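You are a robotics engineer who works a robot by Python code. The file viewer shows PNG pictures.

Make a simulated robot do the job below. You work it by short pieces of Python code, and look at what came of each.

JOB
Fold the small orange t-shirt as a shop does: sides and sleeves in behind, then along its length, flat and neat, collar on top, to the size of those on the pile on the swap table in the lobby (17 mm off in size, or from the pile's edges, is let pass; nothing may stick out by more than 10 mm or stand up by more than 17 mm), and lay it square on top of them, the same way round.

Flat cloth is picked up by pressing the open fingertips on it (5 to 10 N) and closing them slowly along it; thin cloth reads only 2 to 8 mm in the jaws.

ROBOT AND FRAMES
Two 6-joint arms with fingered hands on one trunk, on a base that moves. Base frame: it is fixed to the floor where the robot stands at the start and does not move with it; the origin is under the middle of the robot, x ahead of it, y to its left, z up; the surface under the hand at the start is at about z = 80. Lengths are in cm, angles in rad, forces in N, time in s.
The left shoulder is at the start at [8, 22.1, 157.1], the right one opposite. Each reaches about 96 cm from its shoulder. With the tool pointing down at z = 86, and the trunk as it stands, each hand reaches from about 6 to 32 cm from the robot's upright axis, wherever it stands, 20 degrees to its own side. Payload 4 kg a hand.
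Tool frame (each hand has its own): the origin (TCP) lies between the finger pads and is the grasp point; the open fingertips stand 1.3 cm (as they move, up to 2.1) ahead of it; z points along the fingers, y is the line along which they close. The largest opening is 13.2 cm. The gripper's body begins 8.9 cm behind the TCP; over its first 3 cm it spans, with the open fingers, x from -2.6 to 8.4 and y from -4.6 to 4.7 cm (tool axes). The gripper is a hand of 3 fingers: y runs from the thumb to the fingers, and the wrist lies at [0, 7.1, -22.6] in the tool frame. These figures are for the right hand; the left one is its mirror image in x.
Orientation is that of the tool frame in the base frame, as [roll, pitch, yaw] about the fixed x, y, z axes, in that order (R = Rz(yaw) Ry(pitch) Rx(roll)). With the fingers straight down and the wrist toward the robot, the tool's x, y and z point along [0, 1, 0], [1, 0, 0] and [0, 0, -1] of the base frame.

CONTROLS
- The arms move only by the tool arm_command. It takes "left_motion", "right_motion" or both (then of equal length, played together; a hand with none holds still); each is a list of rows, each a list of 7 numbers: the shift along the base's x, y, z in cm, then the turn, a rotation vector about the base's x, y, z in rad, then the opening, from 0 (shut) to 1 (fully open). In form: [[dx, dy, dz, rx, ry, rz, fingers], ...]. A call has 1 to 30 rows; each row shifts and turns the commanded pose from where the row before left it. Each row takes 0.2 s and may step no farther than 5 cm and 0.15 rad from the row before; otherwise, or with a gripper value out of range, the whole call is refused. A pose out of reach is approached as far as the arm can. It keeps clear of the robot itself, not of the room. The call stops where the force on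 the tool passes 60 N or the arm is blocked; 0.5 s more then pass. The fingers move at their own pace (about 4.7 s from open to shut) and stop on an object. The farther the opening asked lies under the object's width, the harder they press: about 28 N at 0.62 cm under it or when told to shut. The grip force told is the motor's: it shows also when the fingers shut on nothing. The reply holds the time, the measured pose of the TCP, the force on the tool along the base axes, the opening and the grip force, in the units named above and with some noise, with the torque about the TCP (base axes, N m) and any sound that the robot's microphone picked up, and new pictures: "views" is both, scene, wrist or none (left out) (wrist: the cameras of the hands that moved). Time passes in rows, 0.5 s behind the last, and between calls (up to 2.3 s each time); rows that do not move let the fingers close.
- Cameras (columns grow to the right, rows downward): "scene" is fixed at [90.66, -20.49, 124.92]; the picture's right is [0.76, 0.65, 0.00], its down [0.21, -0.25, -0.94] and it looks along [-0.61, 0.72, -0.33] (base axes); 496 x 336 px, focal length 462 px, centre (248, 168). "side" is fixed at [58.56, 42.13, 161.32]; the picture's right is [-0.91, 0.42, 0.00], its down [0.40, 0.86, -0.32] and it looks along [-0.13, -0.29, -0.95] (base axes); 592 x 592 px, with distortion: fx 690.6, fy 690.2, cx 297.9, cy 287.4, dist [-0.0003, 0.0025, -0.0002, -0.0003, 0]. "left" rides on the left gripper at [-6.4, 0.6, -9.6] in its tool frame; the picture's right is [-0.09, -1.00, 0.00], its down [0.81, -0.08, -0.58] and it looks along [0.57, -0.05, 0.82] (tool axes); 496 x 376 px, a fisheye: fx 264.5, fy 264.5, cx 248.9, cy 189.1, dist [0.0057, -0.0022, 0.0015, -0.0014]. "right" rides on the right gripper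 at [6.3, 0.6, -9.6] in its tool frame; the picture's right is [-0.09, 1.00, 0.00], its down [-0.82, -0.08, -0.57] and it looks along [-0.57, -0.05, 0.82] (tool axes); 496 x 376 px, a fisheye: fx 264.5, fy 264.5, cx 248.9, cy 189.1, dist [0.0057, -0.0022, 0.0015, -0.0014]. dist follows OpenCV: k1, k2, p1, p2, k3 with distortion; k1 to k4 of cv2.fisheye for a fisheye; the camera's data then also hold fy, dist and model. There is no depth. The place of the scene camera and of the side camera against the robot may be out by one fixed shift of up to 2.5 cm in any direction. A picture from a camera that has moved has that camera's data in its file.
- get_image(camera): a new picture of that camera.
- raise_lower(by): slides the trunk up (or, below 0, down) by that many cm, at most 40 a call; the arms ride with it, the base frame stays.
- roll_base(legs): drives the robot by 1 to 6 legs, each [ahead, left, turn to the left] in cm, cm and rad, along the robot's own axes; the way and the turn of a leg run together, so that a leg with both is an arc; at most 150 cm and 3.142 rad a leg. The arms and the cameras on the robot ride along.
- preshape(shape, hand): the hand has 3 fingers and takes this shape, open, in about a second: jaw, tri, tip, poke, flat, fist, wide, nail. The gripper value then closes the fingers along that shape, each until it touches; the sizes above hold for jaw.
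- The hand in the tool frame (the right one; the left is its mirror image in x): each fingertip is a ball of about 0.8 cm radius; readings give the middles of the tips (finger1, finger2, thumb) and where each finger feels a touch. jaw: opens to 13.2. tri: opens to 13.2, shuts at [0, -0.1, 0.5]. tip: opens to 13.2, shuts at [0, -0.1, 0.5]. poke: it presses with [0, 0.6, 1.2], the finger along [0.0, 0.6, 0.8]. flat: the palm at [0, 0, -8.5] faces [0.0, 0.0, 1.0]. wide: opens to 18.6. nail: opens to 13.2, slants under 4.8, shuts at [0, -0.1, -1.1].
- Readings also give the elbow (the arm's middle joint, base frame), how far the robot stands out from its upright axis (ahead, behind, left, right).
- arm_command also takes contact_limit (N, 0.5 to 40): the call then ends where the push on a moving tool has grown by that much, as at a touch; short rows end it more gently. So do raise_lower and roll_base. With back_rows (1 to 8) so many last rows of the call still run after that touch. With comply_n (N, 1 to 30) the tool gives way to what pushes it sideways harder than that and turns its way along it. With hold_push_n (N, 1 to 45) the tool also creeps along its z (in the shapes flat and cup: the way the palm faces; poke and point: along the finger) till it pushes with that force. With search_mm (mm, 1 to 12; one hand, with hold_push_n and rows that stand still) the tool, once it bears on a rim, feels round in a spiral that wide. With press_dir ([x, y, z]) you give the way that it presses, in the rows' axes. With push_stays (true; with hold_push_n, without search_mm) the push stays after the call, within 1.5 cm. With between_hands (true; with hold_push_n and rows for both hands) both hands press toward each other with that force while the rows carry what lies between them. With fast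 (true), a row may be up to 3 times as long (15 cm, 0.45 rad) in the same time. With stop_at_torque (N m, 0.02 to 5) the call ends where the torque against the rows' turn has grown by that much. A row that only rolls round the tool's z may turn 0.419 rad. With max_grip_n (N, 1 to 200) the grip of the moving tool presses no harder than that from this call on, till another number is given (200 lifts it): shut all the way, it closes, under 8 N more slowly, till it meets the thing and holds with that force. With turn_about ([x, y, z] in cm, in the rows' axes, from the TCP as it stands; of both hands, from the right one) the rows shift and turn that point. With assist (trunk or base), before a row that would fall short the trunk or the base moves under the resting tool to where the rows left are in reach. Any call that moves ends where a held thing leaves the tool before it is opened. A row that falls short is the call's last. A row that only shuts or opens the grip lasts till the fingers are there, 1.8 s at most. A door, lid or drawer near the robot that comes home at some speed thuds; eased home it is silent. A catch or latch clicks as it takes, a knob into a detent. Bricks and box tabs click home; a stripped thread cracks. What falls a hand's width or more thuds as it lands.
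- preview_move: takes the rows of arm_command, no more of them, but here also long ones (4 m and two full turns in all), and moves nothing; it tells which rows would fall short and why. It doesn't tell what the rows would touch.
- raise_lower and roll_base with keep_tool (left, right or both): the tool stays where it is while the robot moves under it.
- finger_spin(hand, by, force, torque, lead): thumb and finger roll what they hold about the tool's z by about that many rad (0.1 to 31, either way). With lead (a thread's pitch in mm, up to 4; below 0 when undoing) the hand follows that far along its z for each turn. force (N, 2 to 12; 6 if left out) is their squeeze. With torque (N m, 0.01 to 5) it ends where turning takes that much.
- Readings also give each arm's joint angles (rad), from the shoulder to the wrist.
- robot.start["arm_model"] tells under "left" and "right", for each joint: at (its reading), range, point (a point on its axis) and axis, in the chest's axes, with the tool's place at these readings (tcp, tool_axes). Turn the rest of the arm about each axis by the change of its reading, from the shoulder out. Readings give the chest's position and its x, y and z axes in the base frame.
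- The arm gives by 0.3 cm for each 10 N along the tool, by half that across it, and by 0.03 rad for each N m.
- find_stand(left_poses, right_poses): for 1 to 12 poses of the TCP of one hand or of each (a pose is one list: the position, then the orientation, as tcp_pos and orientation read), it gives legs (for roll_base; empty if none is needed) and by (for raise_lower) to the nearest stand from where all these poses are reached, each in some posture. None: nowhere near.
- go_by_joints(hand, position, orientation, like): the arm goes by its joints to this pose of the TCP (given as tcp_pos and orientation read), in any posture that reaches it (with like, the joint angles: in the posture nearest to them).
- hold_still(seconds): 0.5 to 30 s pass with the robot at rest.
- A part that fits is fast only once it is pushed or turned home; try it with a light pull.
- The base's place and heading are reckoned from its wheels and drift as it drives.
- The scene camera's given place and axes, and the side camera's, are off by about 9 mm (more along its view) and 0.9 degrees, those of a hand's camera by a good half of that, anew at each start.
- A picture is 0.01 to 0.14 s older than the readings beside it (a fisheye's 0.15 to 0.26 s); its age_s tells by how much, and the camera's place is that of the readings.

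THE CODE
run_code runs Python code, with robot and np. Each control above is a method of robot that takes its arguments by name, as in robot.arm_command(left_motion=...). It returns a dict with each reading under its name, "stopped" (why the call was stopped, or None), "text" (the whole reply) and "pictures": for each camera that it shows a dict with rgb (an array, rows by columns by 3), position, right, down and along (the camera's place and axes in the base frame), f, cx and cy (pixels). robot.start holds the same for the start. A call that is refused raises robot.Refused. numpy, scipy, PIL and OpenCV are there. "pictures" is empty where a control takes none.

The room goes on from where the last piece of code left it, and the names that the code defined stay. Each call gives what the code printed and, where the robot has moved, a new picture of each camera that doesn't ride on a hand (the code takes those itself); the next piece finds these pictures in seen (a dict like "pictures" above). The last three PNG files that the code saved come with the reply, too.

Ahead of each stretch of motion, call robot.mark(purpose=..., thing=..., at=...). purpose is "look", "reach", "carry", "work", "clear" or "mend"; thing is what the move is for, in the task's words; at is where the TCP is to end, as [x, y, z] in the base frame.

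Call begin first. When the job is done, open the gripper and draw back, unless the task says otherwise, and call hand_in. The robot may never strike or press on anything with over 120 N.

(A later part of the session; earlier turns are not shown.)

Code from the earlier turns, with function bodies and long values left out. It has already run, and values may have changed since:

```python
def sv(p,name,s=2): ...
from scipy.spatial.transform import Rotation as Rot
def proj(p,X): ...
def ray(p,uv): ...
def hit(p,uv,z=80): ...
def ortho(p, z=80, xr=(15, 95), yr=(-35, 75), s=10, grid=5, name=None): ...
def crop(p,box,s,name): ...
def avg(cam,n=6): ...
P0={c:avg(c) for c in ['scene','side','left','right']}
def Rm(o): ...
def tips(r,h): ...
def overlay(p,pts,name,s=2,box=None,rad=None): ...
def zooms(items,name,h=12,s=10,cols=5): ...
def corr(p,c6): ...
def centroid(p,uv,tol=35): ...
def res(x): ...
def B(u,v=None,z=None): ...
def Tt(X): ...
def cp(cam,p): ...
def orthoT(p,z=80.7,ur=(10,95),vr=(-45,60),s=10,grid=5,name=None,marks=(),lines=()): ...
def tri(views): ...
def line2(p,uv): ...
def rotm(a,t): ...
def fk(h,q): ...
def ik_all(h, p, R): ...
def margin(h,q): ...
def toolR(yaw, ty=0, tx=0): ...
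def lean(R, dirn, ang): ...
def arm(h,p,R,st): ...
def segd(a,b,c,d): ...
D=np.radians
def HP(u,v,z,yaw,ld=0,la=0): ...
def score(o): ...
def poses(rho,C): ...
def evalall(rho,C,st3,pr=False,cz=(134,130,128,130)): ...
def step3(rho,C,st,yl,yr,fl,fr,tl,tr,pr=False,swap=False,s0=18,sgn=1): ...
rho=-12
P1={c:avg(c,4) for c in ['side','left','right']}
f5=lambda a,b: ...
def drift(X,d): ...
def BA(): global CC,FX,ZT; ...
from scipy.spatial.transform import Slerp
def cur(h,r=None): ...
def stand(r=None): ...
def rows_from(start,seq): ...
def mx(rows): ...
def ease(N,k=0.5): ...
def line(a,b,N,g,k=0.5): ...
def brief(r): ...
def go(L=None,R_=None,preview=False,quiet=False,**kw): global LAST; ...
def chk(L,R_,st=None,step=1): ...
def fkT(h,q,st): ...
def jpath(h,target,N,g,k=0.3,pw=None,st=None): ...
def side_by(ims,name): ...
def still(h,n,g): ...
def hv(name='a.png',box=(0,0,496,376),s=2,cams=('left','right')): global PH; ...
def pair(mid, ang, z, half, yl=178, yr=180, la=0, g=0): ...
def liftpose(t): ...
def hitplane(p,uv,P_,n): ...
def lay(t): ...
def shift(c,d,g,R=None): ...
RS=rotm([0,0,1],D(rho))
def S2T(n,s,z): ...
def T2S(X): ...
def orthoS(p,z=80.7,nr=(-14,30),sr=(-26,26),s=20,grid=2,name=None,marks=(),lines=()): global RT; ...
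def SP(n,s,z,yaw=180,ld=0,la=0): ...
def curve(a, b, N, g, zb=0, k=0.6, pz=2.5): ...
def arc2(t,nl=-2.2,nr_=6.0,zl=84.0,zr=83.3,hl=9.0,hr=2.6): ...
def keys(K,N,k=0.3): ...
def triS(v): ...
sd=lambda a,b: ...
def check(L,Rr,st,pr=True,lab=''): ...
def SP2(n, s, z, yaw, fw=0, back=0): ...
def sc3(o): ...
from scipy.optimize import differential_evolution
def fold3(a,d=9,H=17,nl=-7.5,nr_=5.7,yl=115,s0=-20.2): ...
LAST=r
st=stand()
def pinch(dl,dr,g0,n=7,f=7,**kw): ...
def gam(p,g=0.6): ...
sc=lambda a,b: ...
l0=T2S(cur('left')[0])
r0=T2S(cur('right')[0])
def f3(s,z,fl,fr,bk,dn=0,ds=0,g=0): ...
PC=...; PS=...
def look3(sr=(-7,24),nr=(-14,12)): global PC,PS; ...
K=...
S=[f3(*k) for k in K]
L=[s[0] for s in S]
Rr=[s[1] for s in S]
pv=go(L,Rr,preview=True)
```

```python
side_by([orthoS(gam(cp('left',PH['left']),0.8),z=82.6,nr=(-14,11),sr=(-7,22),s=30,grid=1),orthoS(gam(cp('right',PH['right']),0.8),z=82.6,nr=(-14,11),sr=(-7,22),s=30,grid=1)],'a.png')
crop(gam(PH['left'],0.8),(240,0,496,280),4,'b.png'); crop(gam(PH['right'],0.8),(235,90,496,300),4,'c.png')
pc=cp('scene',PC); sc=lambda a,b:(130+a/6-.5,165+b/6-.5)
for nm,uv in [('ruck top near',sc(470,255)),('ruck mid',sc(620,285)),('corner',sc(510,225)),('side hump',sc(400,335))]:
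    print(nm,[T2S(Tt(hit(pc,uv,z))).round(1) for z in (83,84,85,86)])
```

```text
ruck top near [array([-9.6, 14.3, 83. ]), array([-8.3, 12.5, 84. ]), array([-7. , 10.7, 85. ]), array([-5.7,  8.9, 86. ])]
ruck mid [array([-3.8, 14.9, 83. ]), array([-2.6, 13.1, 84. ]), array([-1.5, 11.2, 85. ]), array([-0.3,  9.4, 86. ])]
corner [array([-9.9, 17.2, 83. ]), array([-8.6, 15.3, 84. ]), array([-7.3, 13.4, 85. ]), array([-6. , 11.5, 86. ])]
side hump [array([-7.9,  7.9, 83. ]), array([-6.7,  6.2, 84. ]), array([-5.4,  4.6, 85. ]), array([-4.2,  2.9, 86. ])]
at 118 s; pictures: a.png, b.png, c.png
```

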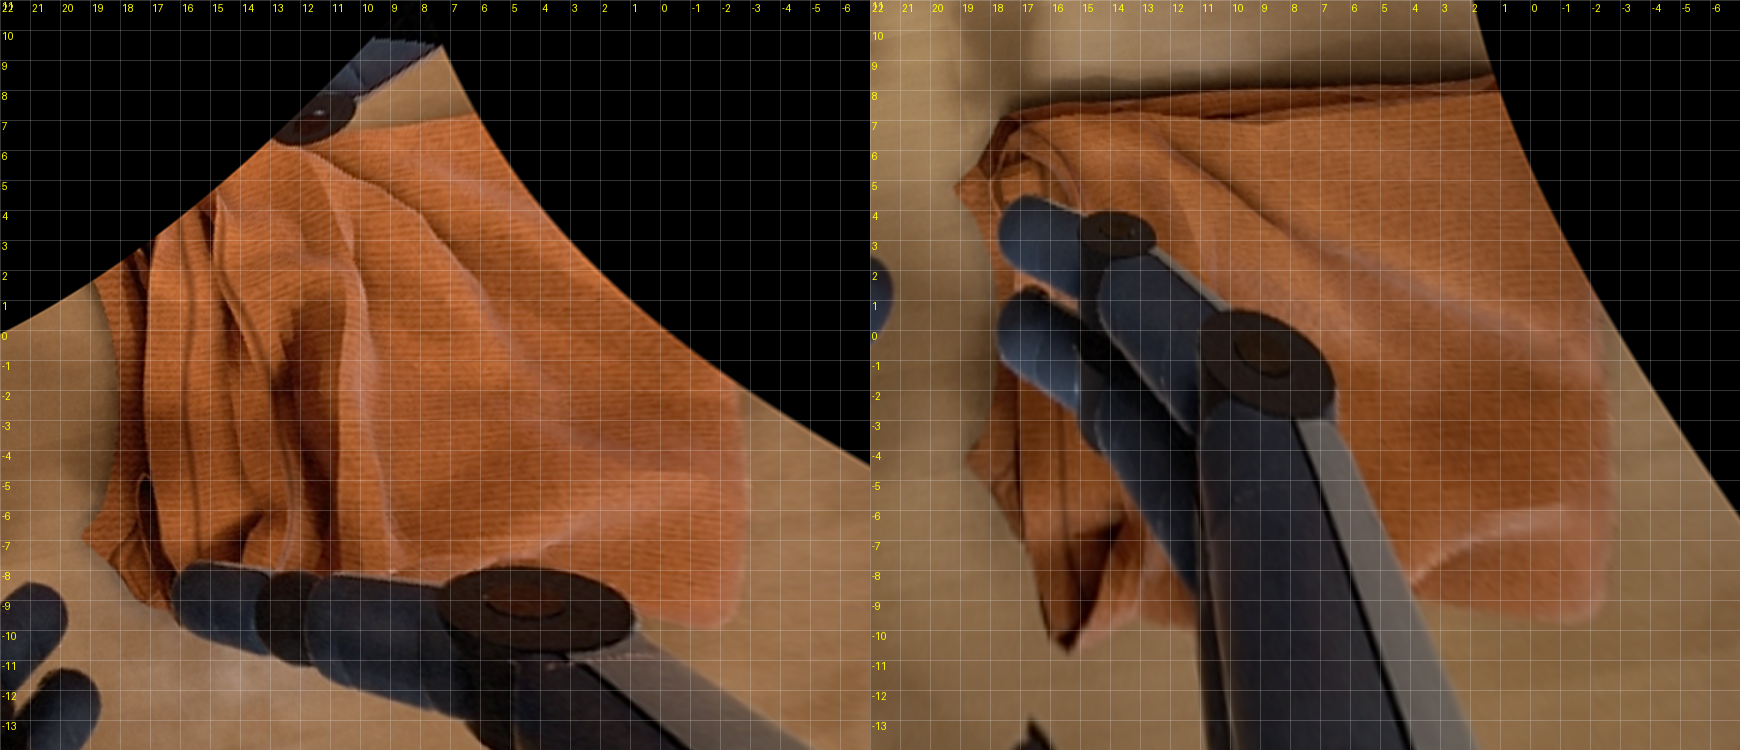

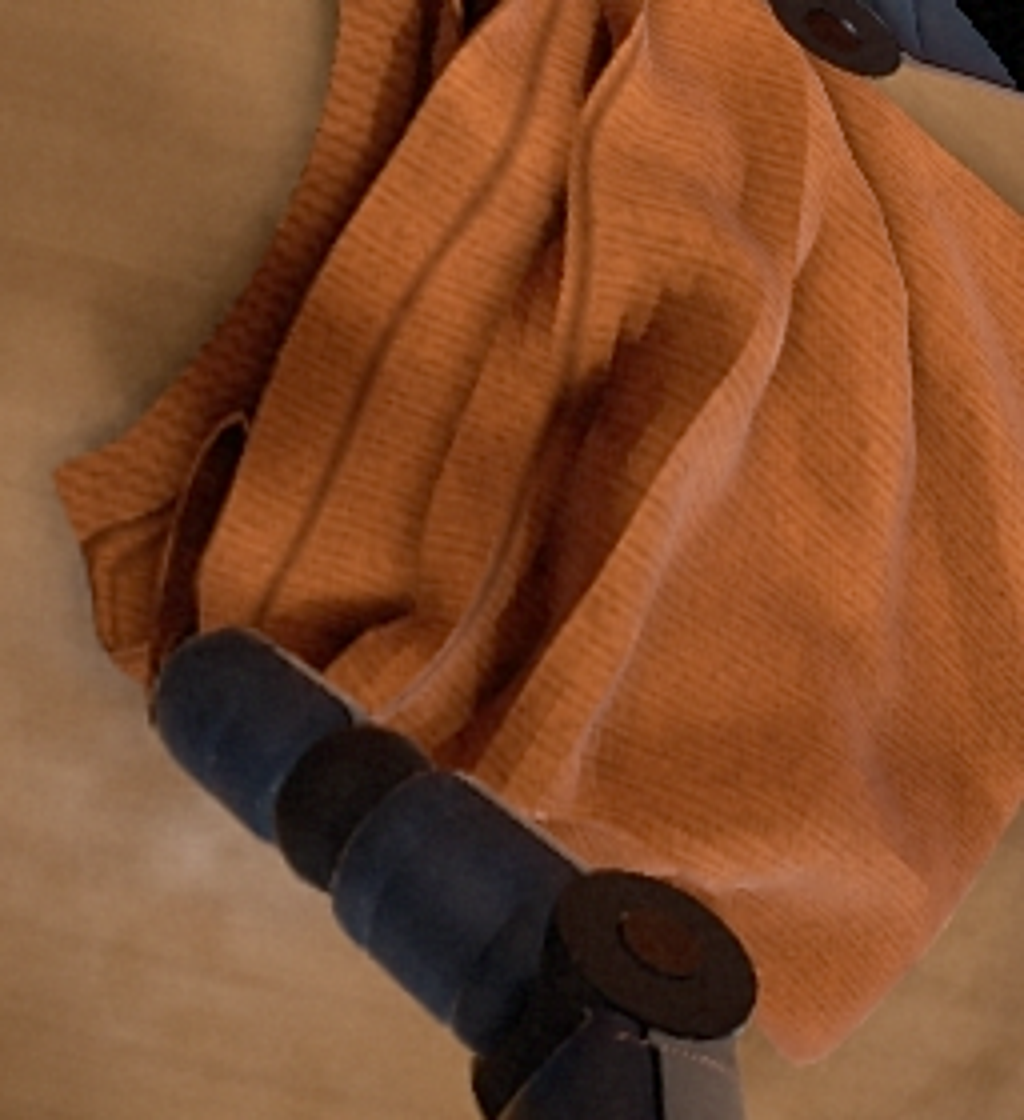

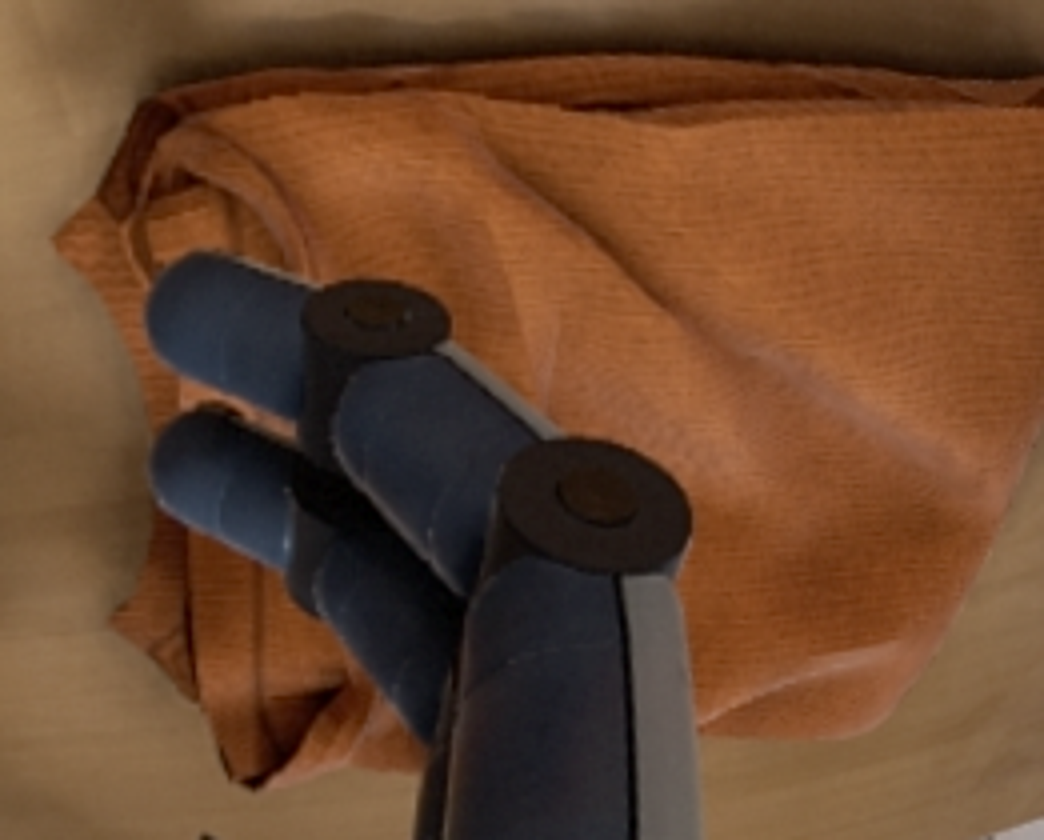

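```python
print('mat',Tt(hit(cp('right',P0['right']),(155,287.5),0)).round(0),[Tt(hit(cp('right',P1['right']),uv,0)).round(0) for uv in[(51,214),(55,207),(72,207)]],[Tt(hit(cp('side',P1['side']),uv,0)).round(0) for uv in[(338,40),(370,8),(100,75)]])
print('column',[Tt(hit(cp('side',PS),uv,30)).round(0) for uv in[(415,97),(445,91),(575,158),(592,200)]])
def P4(mid,ang,z,half,fl,fr,bk,yl=-90,yr=-90):
    # mid in table frame; ang = heading of the package's 'n' axis (deg); bk>0: fingers point toward the package's -s
    n=np.array([np.cos(D(ang)),np.sin(D(ang))]); out=[]
    for sg,f,y in[(-1,fl,yl),(1,fr,yr)]:
        p=np.array(mid)+sg*half*n; R=lean(lean(toolR(D(y+ang)),D(ang),D(f)),D(ang-90),D(bk)); out.append((np.array([p[0],p[1],z]),R))
    return out
m4=S2T(-0.8,-0.5,0)[:2]; print(m4)
def seq4(x):
    fl,fr,yl,yr,bt,be=x[6:12]
    return [('hover',x[3],P4(S2T(-0.8,-1.5,0)[:2],rho,86,6.7,fl*.5,0,-14,yl,yr)),('pinch',x[3],P4(m4,rho,82,6.7,fl*.5,0,-27,yl,yr)),
     ('top',x[4],P4(m4+[-2,-3],rho-10,106,6.7,fl,fr,bt,yl,yr)),('mid',x[4],P4((40,-6),-55,107,6.7,fl,fr,bt,yl,yr)),('over',x[4],P4((36,-22.5),-90,106,6.7,fl,fr,bt,yl,yr)),
     ('lay',(x[4]+x[5])/2,P4((47,-22.5),-90,96,6.7,fl,fr,(bt+be)/2,yl,yr)),('end',x[5],P4((58,-22.5),-90,86.5,6.7,fl,fr,be,yl,yr)),('out',x[5],P4((63,-22.5),-90,87,6.7,fl,fr,0,yl,yr))]
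def f(x,pr=False):
    o=[sc3(check(*P_,(x[0],x[1],D(x[2]),cz),pr,lab)) for lab,cz,P_ in seq4(x)]
    return -min(min(o),2.5)+0.02*(abs(x[8]+90)+abs(x[9]+90)+abs(x[6])+abs(x[7]))-0.02*x[11]+0.02*(abs(x[3]-140)+abs(x[4]-x[3])+abs(x[5]-x[4]))
bd=[(-12,0),(-24,-5),(-20,25),(128,142),(136,157),(130,150),(0,14),(-10,5),(-100,-70),(-95,-70),(-20,10),(5,25)]
r=differential_evolution(f,bd,popsize=5,maxiter=30,seed=2,polish=False); print(round(r.fun,2),r.x.round(0)); f(r.x,True)
```

```text
mat [ -85. -128.    0.] [array([-80., -82.,   0.]), array([-73., -75.,   0.]), array([-57., -73.,   0.])] [array([-27., -61.,   0.]), array([-41., -61.,   0.]), array([  25., -100.,    0.])]
column [array([ -9., -23.,  30.]), array([-15., -20.,  30.]), array([-21.,  11.,  30.]), array([-15.,  19.,  30.])]
[46.11352607 15.17725555]
-1.88 [ -2.  -7.  -4. 141. 152. 148.  10.  -2. -97. -72.  -1.  24.]
hover marg 0.36 0.87 ext -26.9 -5.7 arms 2.5 wall 27.2 tab 13.6 [-0.3  -0.27  2.   -0.96 -1.65 -1.65] [-0.64  0.53  1.02  0.87 -1.13  1.8 ]
pinch marg 0.35 0.80 ext -20.6 -3.4 arms 2.7 wall 27.1 tab 8.6 [-0.41 -0.24  1.76 -1.17 -1.66 -1.46] [-0.59  0.51  0.83  1.22 -1.01  1.41]
top marg 0.19 0.59 ext -38.2 -11.4 arms 5.8 wall 27.6 tab 29.0 [-0.13 -0.34  2.38 -0.65 -1.61 -1.98] [-0.67  0.52  1.35  0.57 -1.42  2.31]
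mid marg 0.20 0.35 ext -38.0 -28.5 arms 5.8 wall 25.3 tab 28.4 [-0.59 -0.28  2.37 -0.59 -1.59 -2.09] [-0.39  0.05  2.06  0.41 -1.5   2.65]
over marg 0.42 0.20 ext -31.1 -37.8 arms 5.8 wall 29.5 tab 28.0 [-0.81 -0.07  2.15 -0.37 -1.42 -2.39] [ 0.04 -0.3   2.37  0.3  -1.4   2.79]
lay marg 0.43 0.18 ext -17.4 -21.1 arms 5.8 wall 29.5 tab 23.6 [-0.53  0.19  1.63 -0.09 -1.28 -2.57] [-0.01  0.07  1.78  0.26 -1.4   2.83]
end marg 0.26 0.22 ext -1.6 -3.6 arms 5.8 wall 23.2 tab 13.2 [-0.38  0.68  0.64  0.09 -0.97 -2.74] [-0.02  0.57  0.85  0.26 -1.18  2.78]
out marg 0.37 0.33 ext -4.8 -7.3 arms 5.8 wall 23.7 tab 14.9 [-0.41  0.49  0.95 -0.16 -0.72 -2.63] [-0.02  0.39  1.12  0.34 -0.87  2.67]
at 118 s; pictures: none, as the robot has not moved
```

```python
def bodyclear(P_,st):
    m=99
    for h,(p,R) in zip(['left','right'],P_):
        q,_,caps=arm(h,p,R,st)
        if q is None: return -30
        for a,b,r in caps[1:3]:
            for t in np.linspace(0,1,8):
                X=a+t*(b-a); m=min(m,np.hypot(X[0]-st[0]+3*np.cos(st[2]),X[1]-st[1]+3*np.sin(st[2]))-r-11.5)
    return m
print(bodyclear((SP(-12.1,17.65,83.9,178,0,38),SP(-12.1,-20.35,83.9,180,0,38)),st[:3]+(136,)))
def f(x,pr=False):
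    o=[]
    for lab,cz,P_ in seq4(x):
        s_=(x[0],x[1],D(x[2]),cz); b=bodyclear(P_,s_); o.append(min(sc3(check(*P_,s_,pr,lab+' body %.1f'%b)),b))
    return -min(min(o),3)+0.02*(abs(x[8]+90)+abs(x[9]+90)+abs(x[6])+abs(x[7]))-0.01*x[11]+0.02*(abs(x[3]-140)+abs(x[4]-x[3])+abs(x[5]-x[4]))
bd=[(-10,0),(-20,-3),(-20,15),(132,142),(140,157),(134,152),(0,12),(-6,5),(-98,-82),(-92,-80),(-15,10),(10,25)]
r=differential_evolution(f,bd,popsize=5,maxiter=30,seed=3,polish=False); print(round(r.fun,2),r.x.round(0)); f(r.x,True)
```

```text
-2.229967519598379
-0.82 [ -1.  -5.   3. 141. 152. 148.  12.  -4. -98. -81.   1.  15.]
hover body 7.8 marg 0.31 0.89 ext -25.1 -10.5 arms 2.1 wall 24.5 tab 13.6 [-0.51 -0.2   1.93 -0.96 -1.7  -1.61] [-0.51  0.34  1.31  0.8  -1.12  2.  ]
pinch body 7.6 marg 0.30 1.04 ext -18.8 -7.8 arms 1.9 wall 24.8 tab 8.6 [-0.6  -0.16  1.69 -1.17 -1.7  -1.44] [-0.46  0.3   1.15  1.16 -0.97  1.63]
top body 7.7 marg 0.23 0.51 ext -36.9 -15.9 arms 6.4 wall 24.2 tab 28.6 [-0.34 -0.28  2.34 -0.65 -1.65 -1.92] [-0.55  0.39  1.57  0.5  -1.46  2.49]
mid body 6.9 marg 0.27 0.24 ext -35.7 -32.2 arms 6.4 wall 23.8 tab 28.0 [-0.74 -0.2   2.3  -0.56 -1.6  -2.07] [-0.22 -0.06  2.18  0.36 -1.52  2.76]
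over body 2.3 marg 0.52 0.13 ext -28.2 -39.9 arms 6.4 wall 26.1 tab 28.3 [-0.93  0.02  2.05 -0.33 -1.41 -2.38] [ 0.31 -0.38  2.43  0.31 -1.43  2.8 ]
lay body 8.0 marg 0.48 0.14 ext -15.7 -25.0 arms 6.4 wall 26.1 tab 23.7 [-0.7   0.23  1.56 -0.13 -1.18 -2.53] [ 0.21 -0.07  1.93  0.24 -1.34  2.86]
end body 17.0 marg 0.33 0.14 ext -2.0 -9.8 arms 6.4 wall 25.3 tab 13.9 [-0.56  0.65  0.69  0.01 -0.82 -2.67] [ 0.17  0.3   1.27  0.22 -1.16  2.86]
out body 16.3 marg 0.41 0.22 ext -2.3 -10.2 arms 6.4 wall 23.7 tab 14.8 [-0.57  0.62  0.72 -0.17 -0.61 -2.59] [ 0.17  0.27  1.29  0.29 -0.91  2.78]
at 118 s; pictures: none, as the robot has not moved
```

```python
st=stand()
def g4(x,pr=False):
    X=np.r_[st[0],st[1],np.degrees(st[2]),x]; return f(X,pr)
r=differential_evolution(g4,[(136,141),(140,157),(132,152),(0,14),(-6,5),(-100,-82),(-92,-78),(-5,20),(10,25)],popsize=5,maxiter=20,seed=3,polish=False); print(round(r.fun,2),r.x.round(0)); g4(r.x,True)
X=np.r_[st[0],st[1],np.degrees(st[2]),r.x]; sq=seq4(X)
tL,tR=sq[0][2]
Lj=jpath('left',(tL[0]+[0,0,2],tL[1]),8,0.25); Rj=line(cur('right'),(tR[0]+[0,0,2],tR[1]),8,0.25)
print(np.array([T2S(l[0]) for l in Lj]).round(1)); chk(Lj,Rj)
pv=go(Lj+[(P_[0][0]-[0,0,cz-140],P_[0][1],0) for _,cz,P_ in sq],Rj+[(P_[1][0]-[0,0,cz-140],P_[1][1],0) for _,cz,P_ in sq],preview=True)
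```

```text
-0.28 [141. 149. 142.  14.  -0. -99. -79.  11.  22.]
hover body 7.1 marg 0.22 0.77 ext -23.7 -14.7 arms 1.5 wall 20.5 tab 13.6 [-0.71 -0.12  1.88 -0.98 -1.79 -1.56] [-0.36  0.21  1.51  0.82 -1.24  1.99]
pinch body 6.6 marg 0.22 0.92 ext -17.4 -11.6 arms 1.1 wall 21.0 tab 8.5 [-0.79 -0.08  1.63 -1.17 -1.79 -1.43] [-0.3   0.16  1.36  1.13 -1.09  1.65]
top body 7.9 marg 0.20 0.28 ext -38.0 -19.6 arms 6.1 wall 20.1 tab 24.8 [-0.44 -0.17  2.37 -0.49 -1.8  -1.9 ] [-0.47  0.37  1.72  0.37 -1.73  2.52]
mid body 6.5 marg 0.25 0.17 ext -34.6 -34.5 arms 6.1 wall 21.0 tab 24.9 [-0.79 -0.03  2.26 -0.39 -1.75 -2.08] [-0.08  0.    2.26  0.31 -1.83  2.72]
over body 4.3 marg 0.44 0.12 ext -24.5 -40.5 arms 6.1 wall 21.0 tab 25.0 [-0.98  0.22  1.91 -0.17 -1.56 -2.38] [ 0.53 -0.22  2.45  0.31 -1.8   2.7 ]
lay body 8.9 marg 0.49 0.23 ext -13.1 -26.7 arms 6.1 wall 21.0 tab 21.3 [-0.79  0.42  1.44 -0.02 -1.34 -2.51] [ 0.39  0.03  1.99  0.22 -1.66  2.77]
end body 18.5 marg 0.34 0.21 ext -0.8 -12.7 arms 6.1 wall 21.0 tab 13.3 [-0.66  0.85  0.51  0.11 -0.93 -2.67] [ 0.33  0.33  1.42  0.18 -1.48  2.8 ]
out body 15.0 marg 0.42 0.29 ext -3.2 -15.7 arms 6.1 wall 21.0 tab 14.7 [-0.69  0.68  0.81 -0.14 -0.74 -2.58] [ 0.34  0.23  1.56  0.28 -1.14  2.72]
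[[-5.6 18.2 87.6]
 [-2.7 16.6 87.6]
 [-0.1 13.2 87.8]
 [ 1.2  8.3 87.7]
 [ 0.3  3.4 87.1]
 [-2.1  0.2 86.7]
 [-5.  -1.2 86.9]
 [-7.5 -1.5 88. ]]
marg [0.12 0.65] ext [-24.6  -5. ] arms/wall/tab [-0.7  9.  12.5]
{'left_motion': (np.float64(15.82), np.float64(0.701)), 'right_motion': (np.float64(22.15), np.float64(0.687))}
every row is in reach
left fingertips at the last pose, as now bent (base frame): [[62.4, 8.7, 84.7], [62.9, 6.4, 85.2], [66.5, 8.4, 85.2]]
right fingertips at the last pose, as now bent (base frame): [[68.3, -6.4, 85.0], [67.0, -4.4, 85.0], [71.1, -3.3, 85.1]]
at 118 s; pictures: scene, side
```

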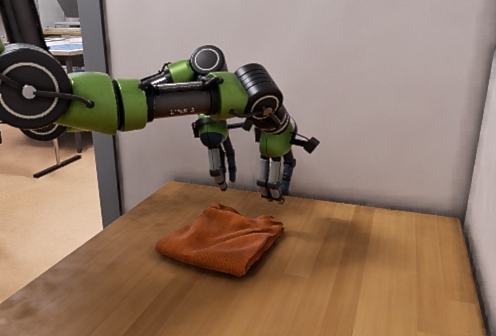

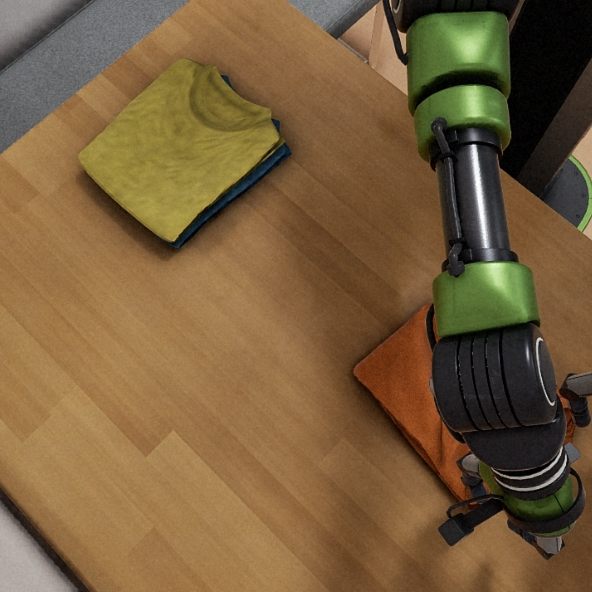

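```python
tL=SP2(-7.6,-1.6,87,-95,5,-14); tR=SP2(5.7,-0.9,87,-85,0,-14)
N=30
Lall=jpath('left',tL,N,0.25,k=0.1,pw=[1.6,1,1,1,1,1,1])
Lall=[(p+[0,0,2.5*np.sin(np.pi*(i+1)/N)],R,g) for i,(p,R,g) in enumerate(Lall)]
r0_=cur('right'); sl=Slerp([0,1],Rot.from_matrix([r0_[1],tR[1]])); Rall=[]
for t in ease(N,0.2):
    w=1-(1-t)**2.2; p=r0_[0]+(tR[0]-r0_[0])*w+np.sin(np.pi*w)*np.array([2.0,-0.4,1.5]); Rall.append((p,sl(min(1,w)).as_matrix(),0.25))
print(np.array([np.r_[T2S(l[0]),l[1][:,2]] for l in Lall])[::3].round(1)); chk(Lall,Rall)
print([round(check(l[:2],r[:2],st,False)[4],1) for l,r in zip(Lall,Rall)])
pv=go(Lall,Rall,preview=True)
```

```text
[[-7.9 19.4 88.   0.2  0.2 -1. ]
 [-7.1 21.3 88.4  0.3  0.3 -0.9]
 [-5.7 21.8 89.   0.4  0.3 -0.9]
 [-4.  20.8 89.5  0.5  0.3 -0.8]
 [-2.3 18.3 89.7  0.6  0.2 -0.8]
 [-1.3 14.7 89.4  0.6  0.1 -0.8]
 [-1.2 10.5 88.6  0.6  0.  -0.8]
 [-2.1  6.3 87.7  0.4 -0.  -0.9]
 [-3.9  2.8 87.   0.3  0.  -0.9]
 [-6.1 -0.  86.8  0.2  0.1 -1. ]]
marg [0.05 0.64] ext [-24.   -4.6] arms/wall/tab [-0.   5.5 14.4]
[np.float64(2.6), np.float64(3.3), np.float64(3.9), np.float64(4.5), np.float64(4.9), np.float64(5.3), np.float64(5.6), np.float64(5.8), np.float64(6.0), np.float64(6.1), np.float64(6.2), np.float64(6.2), np.float64(6.3), np.float64(6.4), np.float64(6.6), np.float64(6.8), np.float64(7.1), np.float64(7.2), np.float64(6.6), np.float64(6.0), np.float64(5.3), np.float64(4.8), np.float64(4.3), np.float64(4.0), np.float64(3.7), np.float64(3.6), np.float64(2.6), np.float64(1.7), np.float64(0.9), np.float64(-0.0)]
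{'left_motion': (np.float64(1.46), np.float64(0.141)), 'right_motion': (np.float64(1.23), np.float64(0.008))}
every row is in reach
left fingertips at the last pose, as now bent (base frame): [[29.9, 26.9, 86.0], [32.3, 27.0, 86.2], [30.8, 30.7, 87.2]]
right fingertips at the last pose, as now bent (base frame): [[45.6, 30.1, 86.1], [43.2, 29.5, 86.1], [43.4, 33.6, 87.2]]
at 118 s; pictures: scene, side
```

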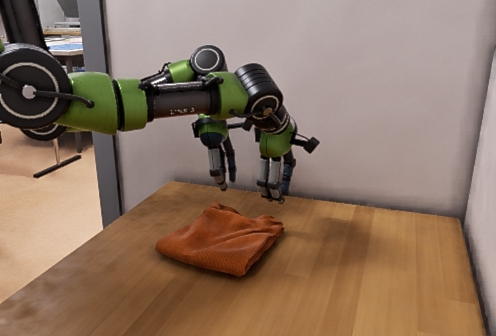

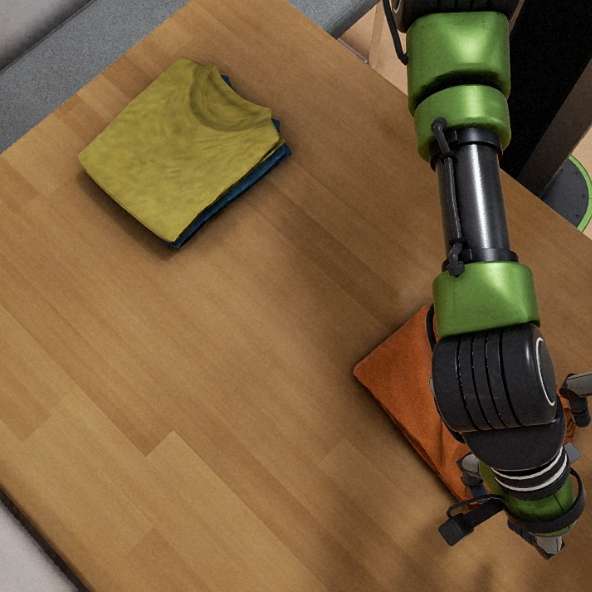

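```python
robot.mark(purpose='reach',thing='folded orange t-shirt, both corners of the fold',at=list(B(S2T(5.7,-0.9,82.3))))
go(Lall,Rall); hv(); PS=avg('side',3); PC=avg('scene',5)
tl=[T2S(Tt(t))[:2] for t in tips(LAST,'left')]; tr=[T2S(Tt(t))[:2] for t in tips(LAST,'right')]; print(np.round(tl,1),np.round(tr,1))
side_by([orthoS(cp(c,p),z=81.4,nr=(-14,11),sr=(-7,22),s=22,grid=1,marks=tl+tr) for c,p in[('left',PH['left']),('right',PH['right']),('side',PS)]],'b.png')
```

```text
t=125.3 stopped=None
 left: [39.2  15.41 87.04] yaw -107 z [ 0.13  0.22 -0.97] F [2.  0.3 1. ] gap 3.25 grip 0.1 tips [[-1.15, 2.43, 0.58], [1.22, 2.4, 0.47], [-0.02, -2.49, 0.38]]
 right: [52.38 13.35 87.13] yaw -97 z [ 0.05  0.24 -0.97] F [ 0.3  1.4 -1.1] gap 3.3 grip 0.0 tips [[1.14, 2.41, 0.53], [-1.12, 2.43, 0.51], [0.0, -2.51, 0.34]]
 chest z 140.05
 left joints allow a turn about the tool's z of: [1.396, -0.175]
 right joints allow a turn about the tool's z of: [0.524, -1.396]
[[-8.9 -3.8]
 [-6.6 -4. ]
 [-7.4  0.8]] [[ 7.  -3.1]
 [ 4.8 -3.3]
 [ 5.5  1.5]]
at 125 s; pictures: scene, side, a.png, b.png
```

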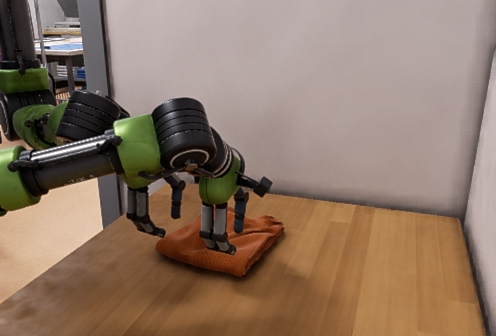

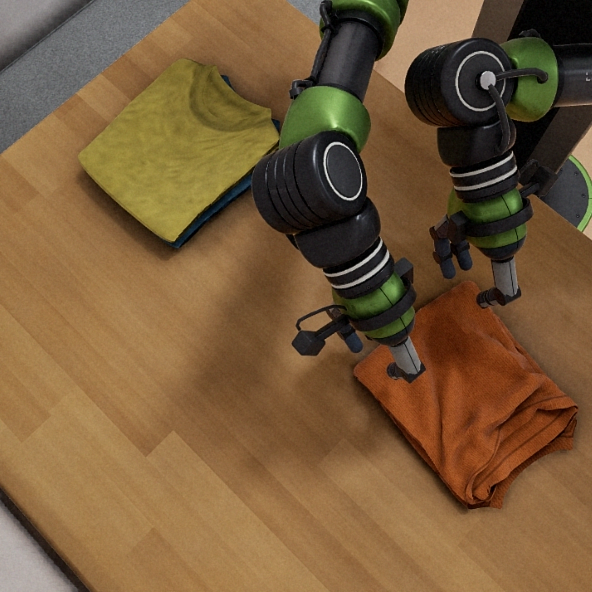

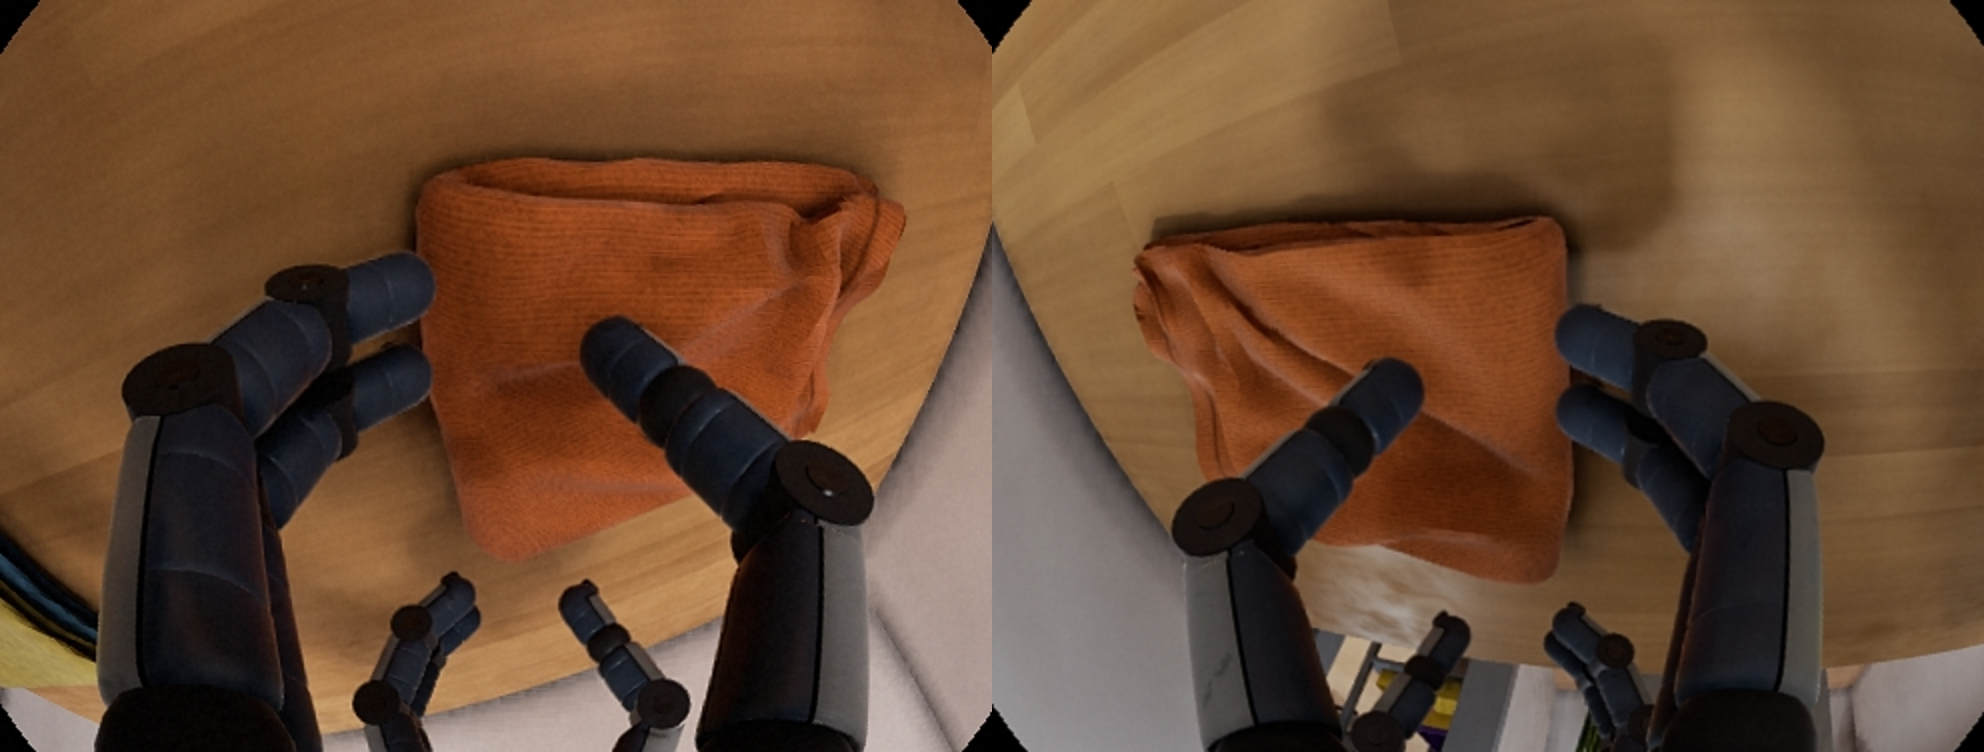

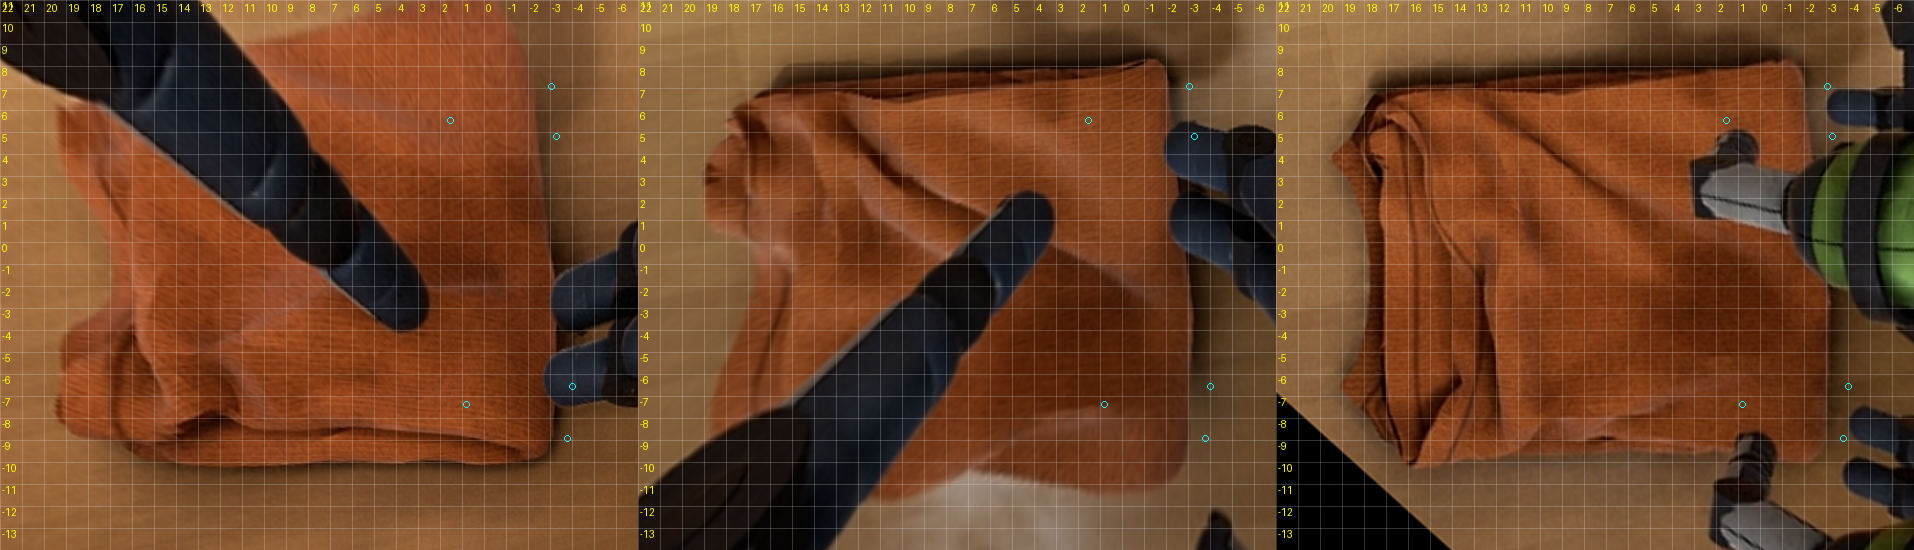

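```python
t0={h:np.array(LAST[h+'_wrist_torque']) for h in['left','right']}
L=line(cur('left'),SP2(-7.5,-1.45,82.6,-94,4,-14),6,0.25); Rr=line(cur('right'),SP2(5.9,-0.8,82.6,-85,0,-14),6,0.25)
chk(L,Rr); go(L,Rr,quiet=True); print(LAST['stopped'],LAST['left_ft_force'],LAST['right_ft_force'])
go(still('left',6,0.25),still('right',6,0.25),hold_push_n=7)
for h in t0: print(h,'torque n,s,z',(RS.T@Tt(np.array(LAST[h+'_wrist_torque'])-t0[h])).round(3),np.round([T2S(Tt(t)) for t in tips(LAST,h)],2))
hv()
```

```text
marg [0.13 0.82] ext [-20.6 -13. ] arms/wall/tab [-0.3 21.1 10.3]
None [2.0, 0.5, 1.6] [0.0, 1.3, -0.7]
t=129.7 stopped=None
 left: [39.41 15.75 82.1 ] yaw -106 z [ 0.12  0.22 -0.97] F [ 1.9 -0.2  2.3] gap 3.28 grip 0.1 tips [[-1.15, 2.43, 0.58], [1.22, 2.4, 0.47], [-0.02, -2.49, 0.38]]
 right: [52.67 13.76 81.87] yaw -97 z [ 0.05  0.23 -0.97] F [-0.4 -2.   8.9] gap 3.34 grip 0.1 tips [[1.14, 2.41, 0.53], [-1.12, 2.43, 0.51], [-0.02, -2.62, 0.34]]
 chest z 140.06
 left_mean force: [1.77, 0.56, 1.82]
 right_mean force: [-0.34, -0.89, 4.48]
 right_touch: [[0.73, 2.39, 1.42], [-1.68, 2.3, 1.44], -]
 left joints allow a turn about the tool's z of: [1.396, -0.349]
 right joints allow a turn about the tool's z of: [0.349, -1.92]
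left torque n,s,z [ 0.003 -0.041  0.   ] [[-8.76 -3.44 80.88]
 [-6.4  -3.65 81.13]
 [-7.28  1.17 82.34]]
right torque n,s,z [-0.158  0.087  0.05 ] [[ 7.27 -2.63 80.82]
 [ 5.02 -2.86 80.78]
 [ 5.65  2.09 82.15]]
at 130 s; pictures: scene, side, a.png
```

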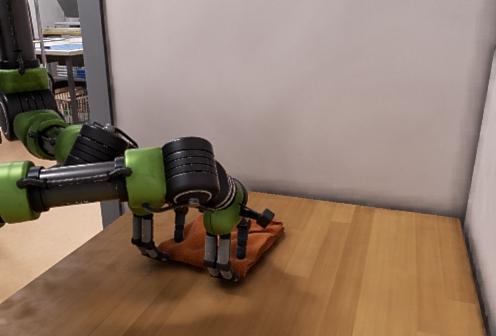

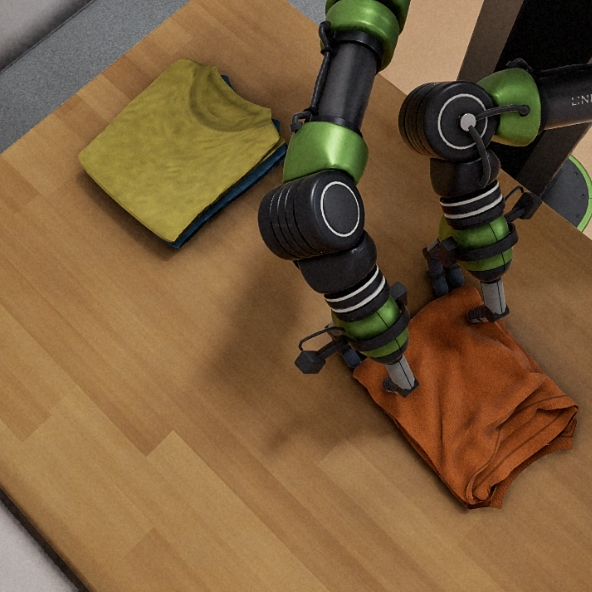

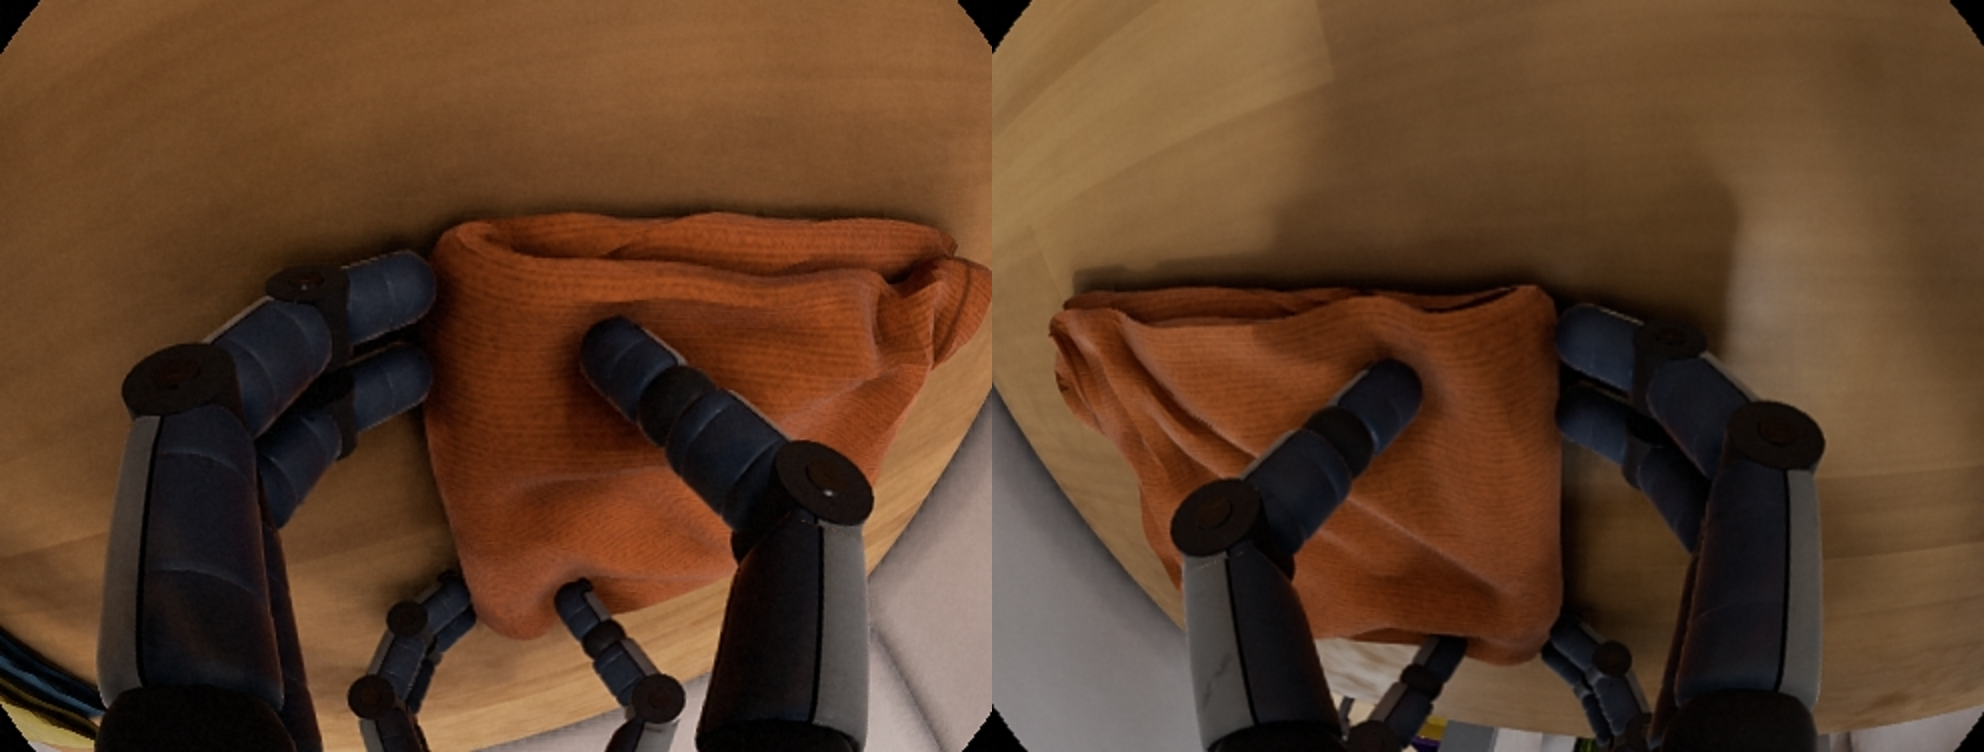

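```python
l0=T2S(cur('left')[0]); r0=T2S(cur('right')[0])
gs=[0.25,0.25,0.25,0.25,0.225,0.2,0.175,0.15,0.125,0.1,0.06,0,0,0]; ds=[0,0,0,0.2,0.45,0.7,0.95,1.15,1.35,1.5,1.6,1.6,1.6,1.6]
bk=[-13,-12.5,-12,-12,-12.5,-13.5,-15,-16.5,-18,-20,-21,-22,-22,-22]
L=[SP2(l0[0],l0[1]+d,l0[2]-0.1,-94,3,b)+(g,) for d,b,g in zip(ds,bk,gs)]; Rr=[SP2(r0[0],r0[1]+d,r0[2],-85,0,b)+(g,) for d,b,g in zip(ds,bk,gs)]
chk(L,Rr); pv=go(L,Rr,preview=True)
if 'every row' in pv['text']:
    go(L,Rr,hold_push_n=7,max_grip_n=16); hv(); PC=avg('scene',5); crop(PC,(130,180,310,300),6,'c.png')
```

```text
marg [0.18 0.91] ext [-18.3 -11.5] arms/wall/tab [-0.7 21.2  9. ]
{'left_motion': (np.float64(0.25), np.float64(0.035)), 'right_motion': (np.float64(0.25), np.float64(0.035))}
every row is in reach
left fingertips at the last pose, as now bent (base frame): [[29.8, 28.6, 80.6], [32.2, 28.8, 80.6], [30.6, 33.1, 82.6]]
right fingertips at the last pose, as now bent (base frame): [[45.5, 31.9, 80.1], [43.2, 31.3, 80.0], [43.2, 36.0, 82.1]]
t=132.6 stopped=None
 left: [39.87 17.45 81.72] yaw -106 z [ 0.13  0.36 -0.93] F [ 2.  -1.4  5.7] gap 1.55 grip 15.9 tips [[-1.29, 1.06, 0.29], [1.18, 1.06, 0.3], [0.04, -1.1, 0.13]]
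 right: [53.   15.35 81.59] yaw -97 z [ 0.08  0.37 -0.93] F [ 0.3 -0.6  5.2] gap 1.62 grip 15.4 tips [[1.26, 1.16, 0.25], [-1.22, 1.18, 0.35], [0.04, -1.21, 0.22]]
 chest z 140.06
 left_mean force: [2.42, -0.32, 4.75]
 right_mean force: [0.48, -0.36, 5.31]
 left joints allow a turn about the tool's z of: [1.571, -0.175]
 right joints allow a turn about the tool's z of: [0.349, -2.094]
at 133 s; pictures: scene, side, a.png, c.png
```

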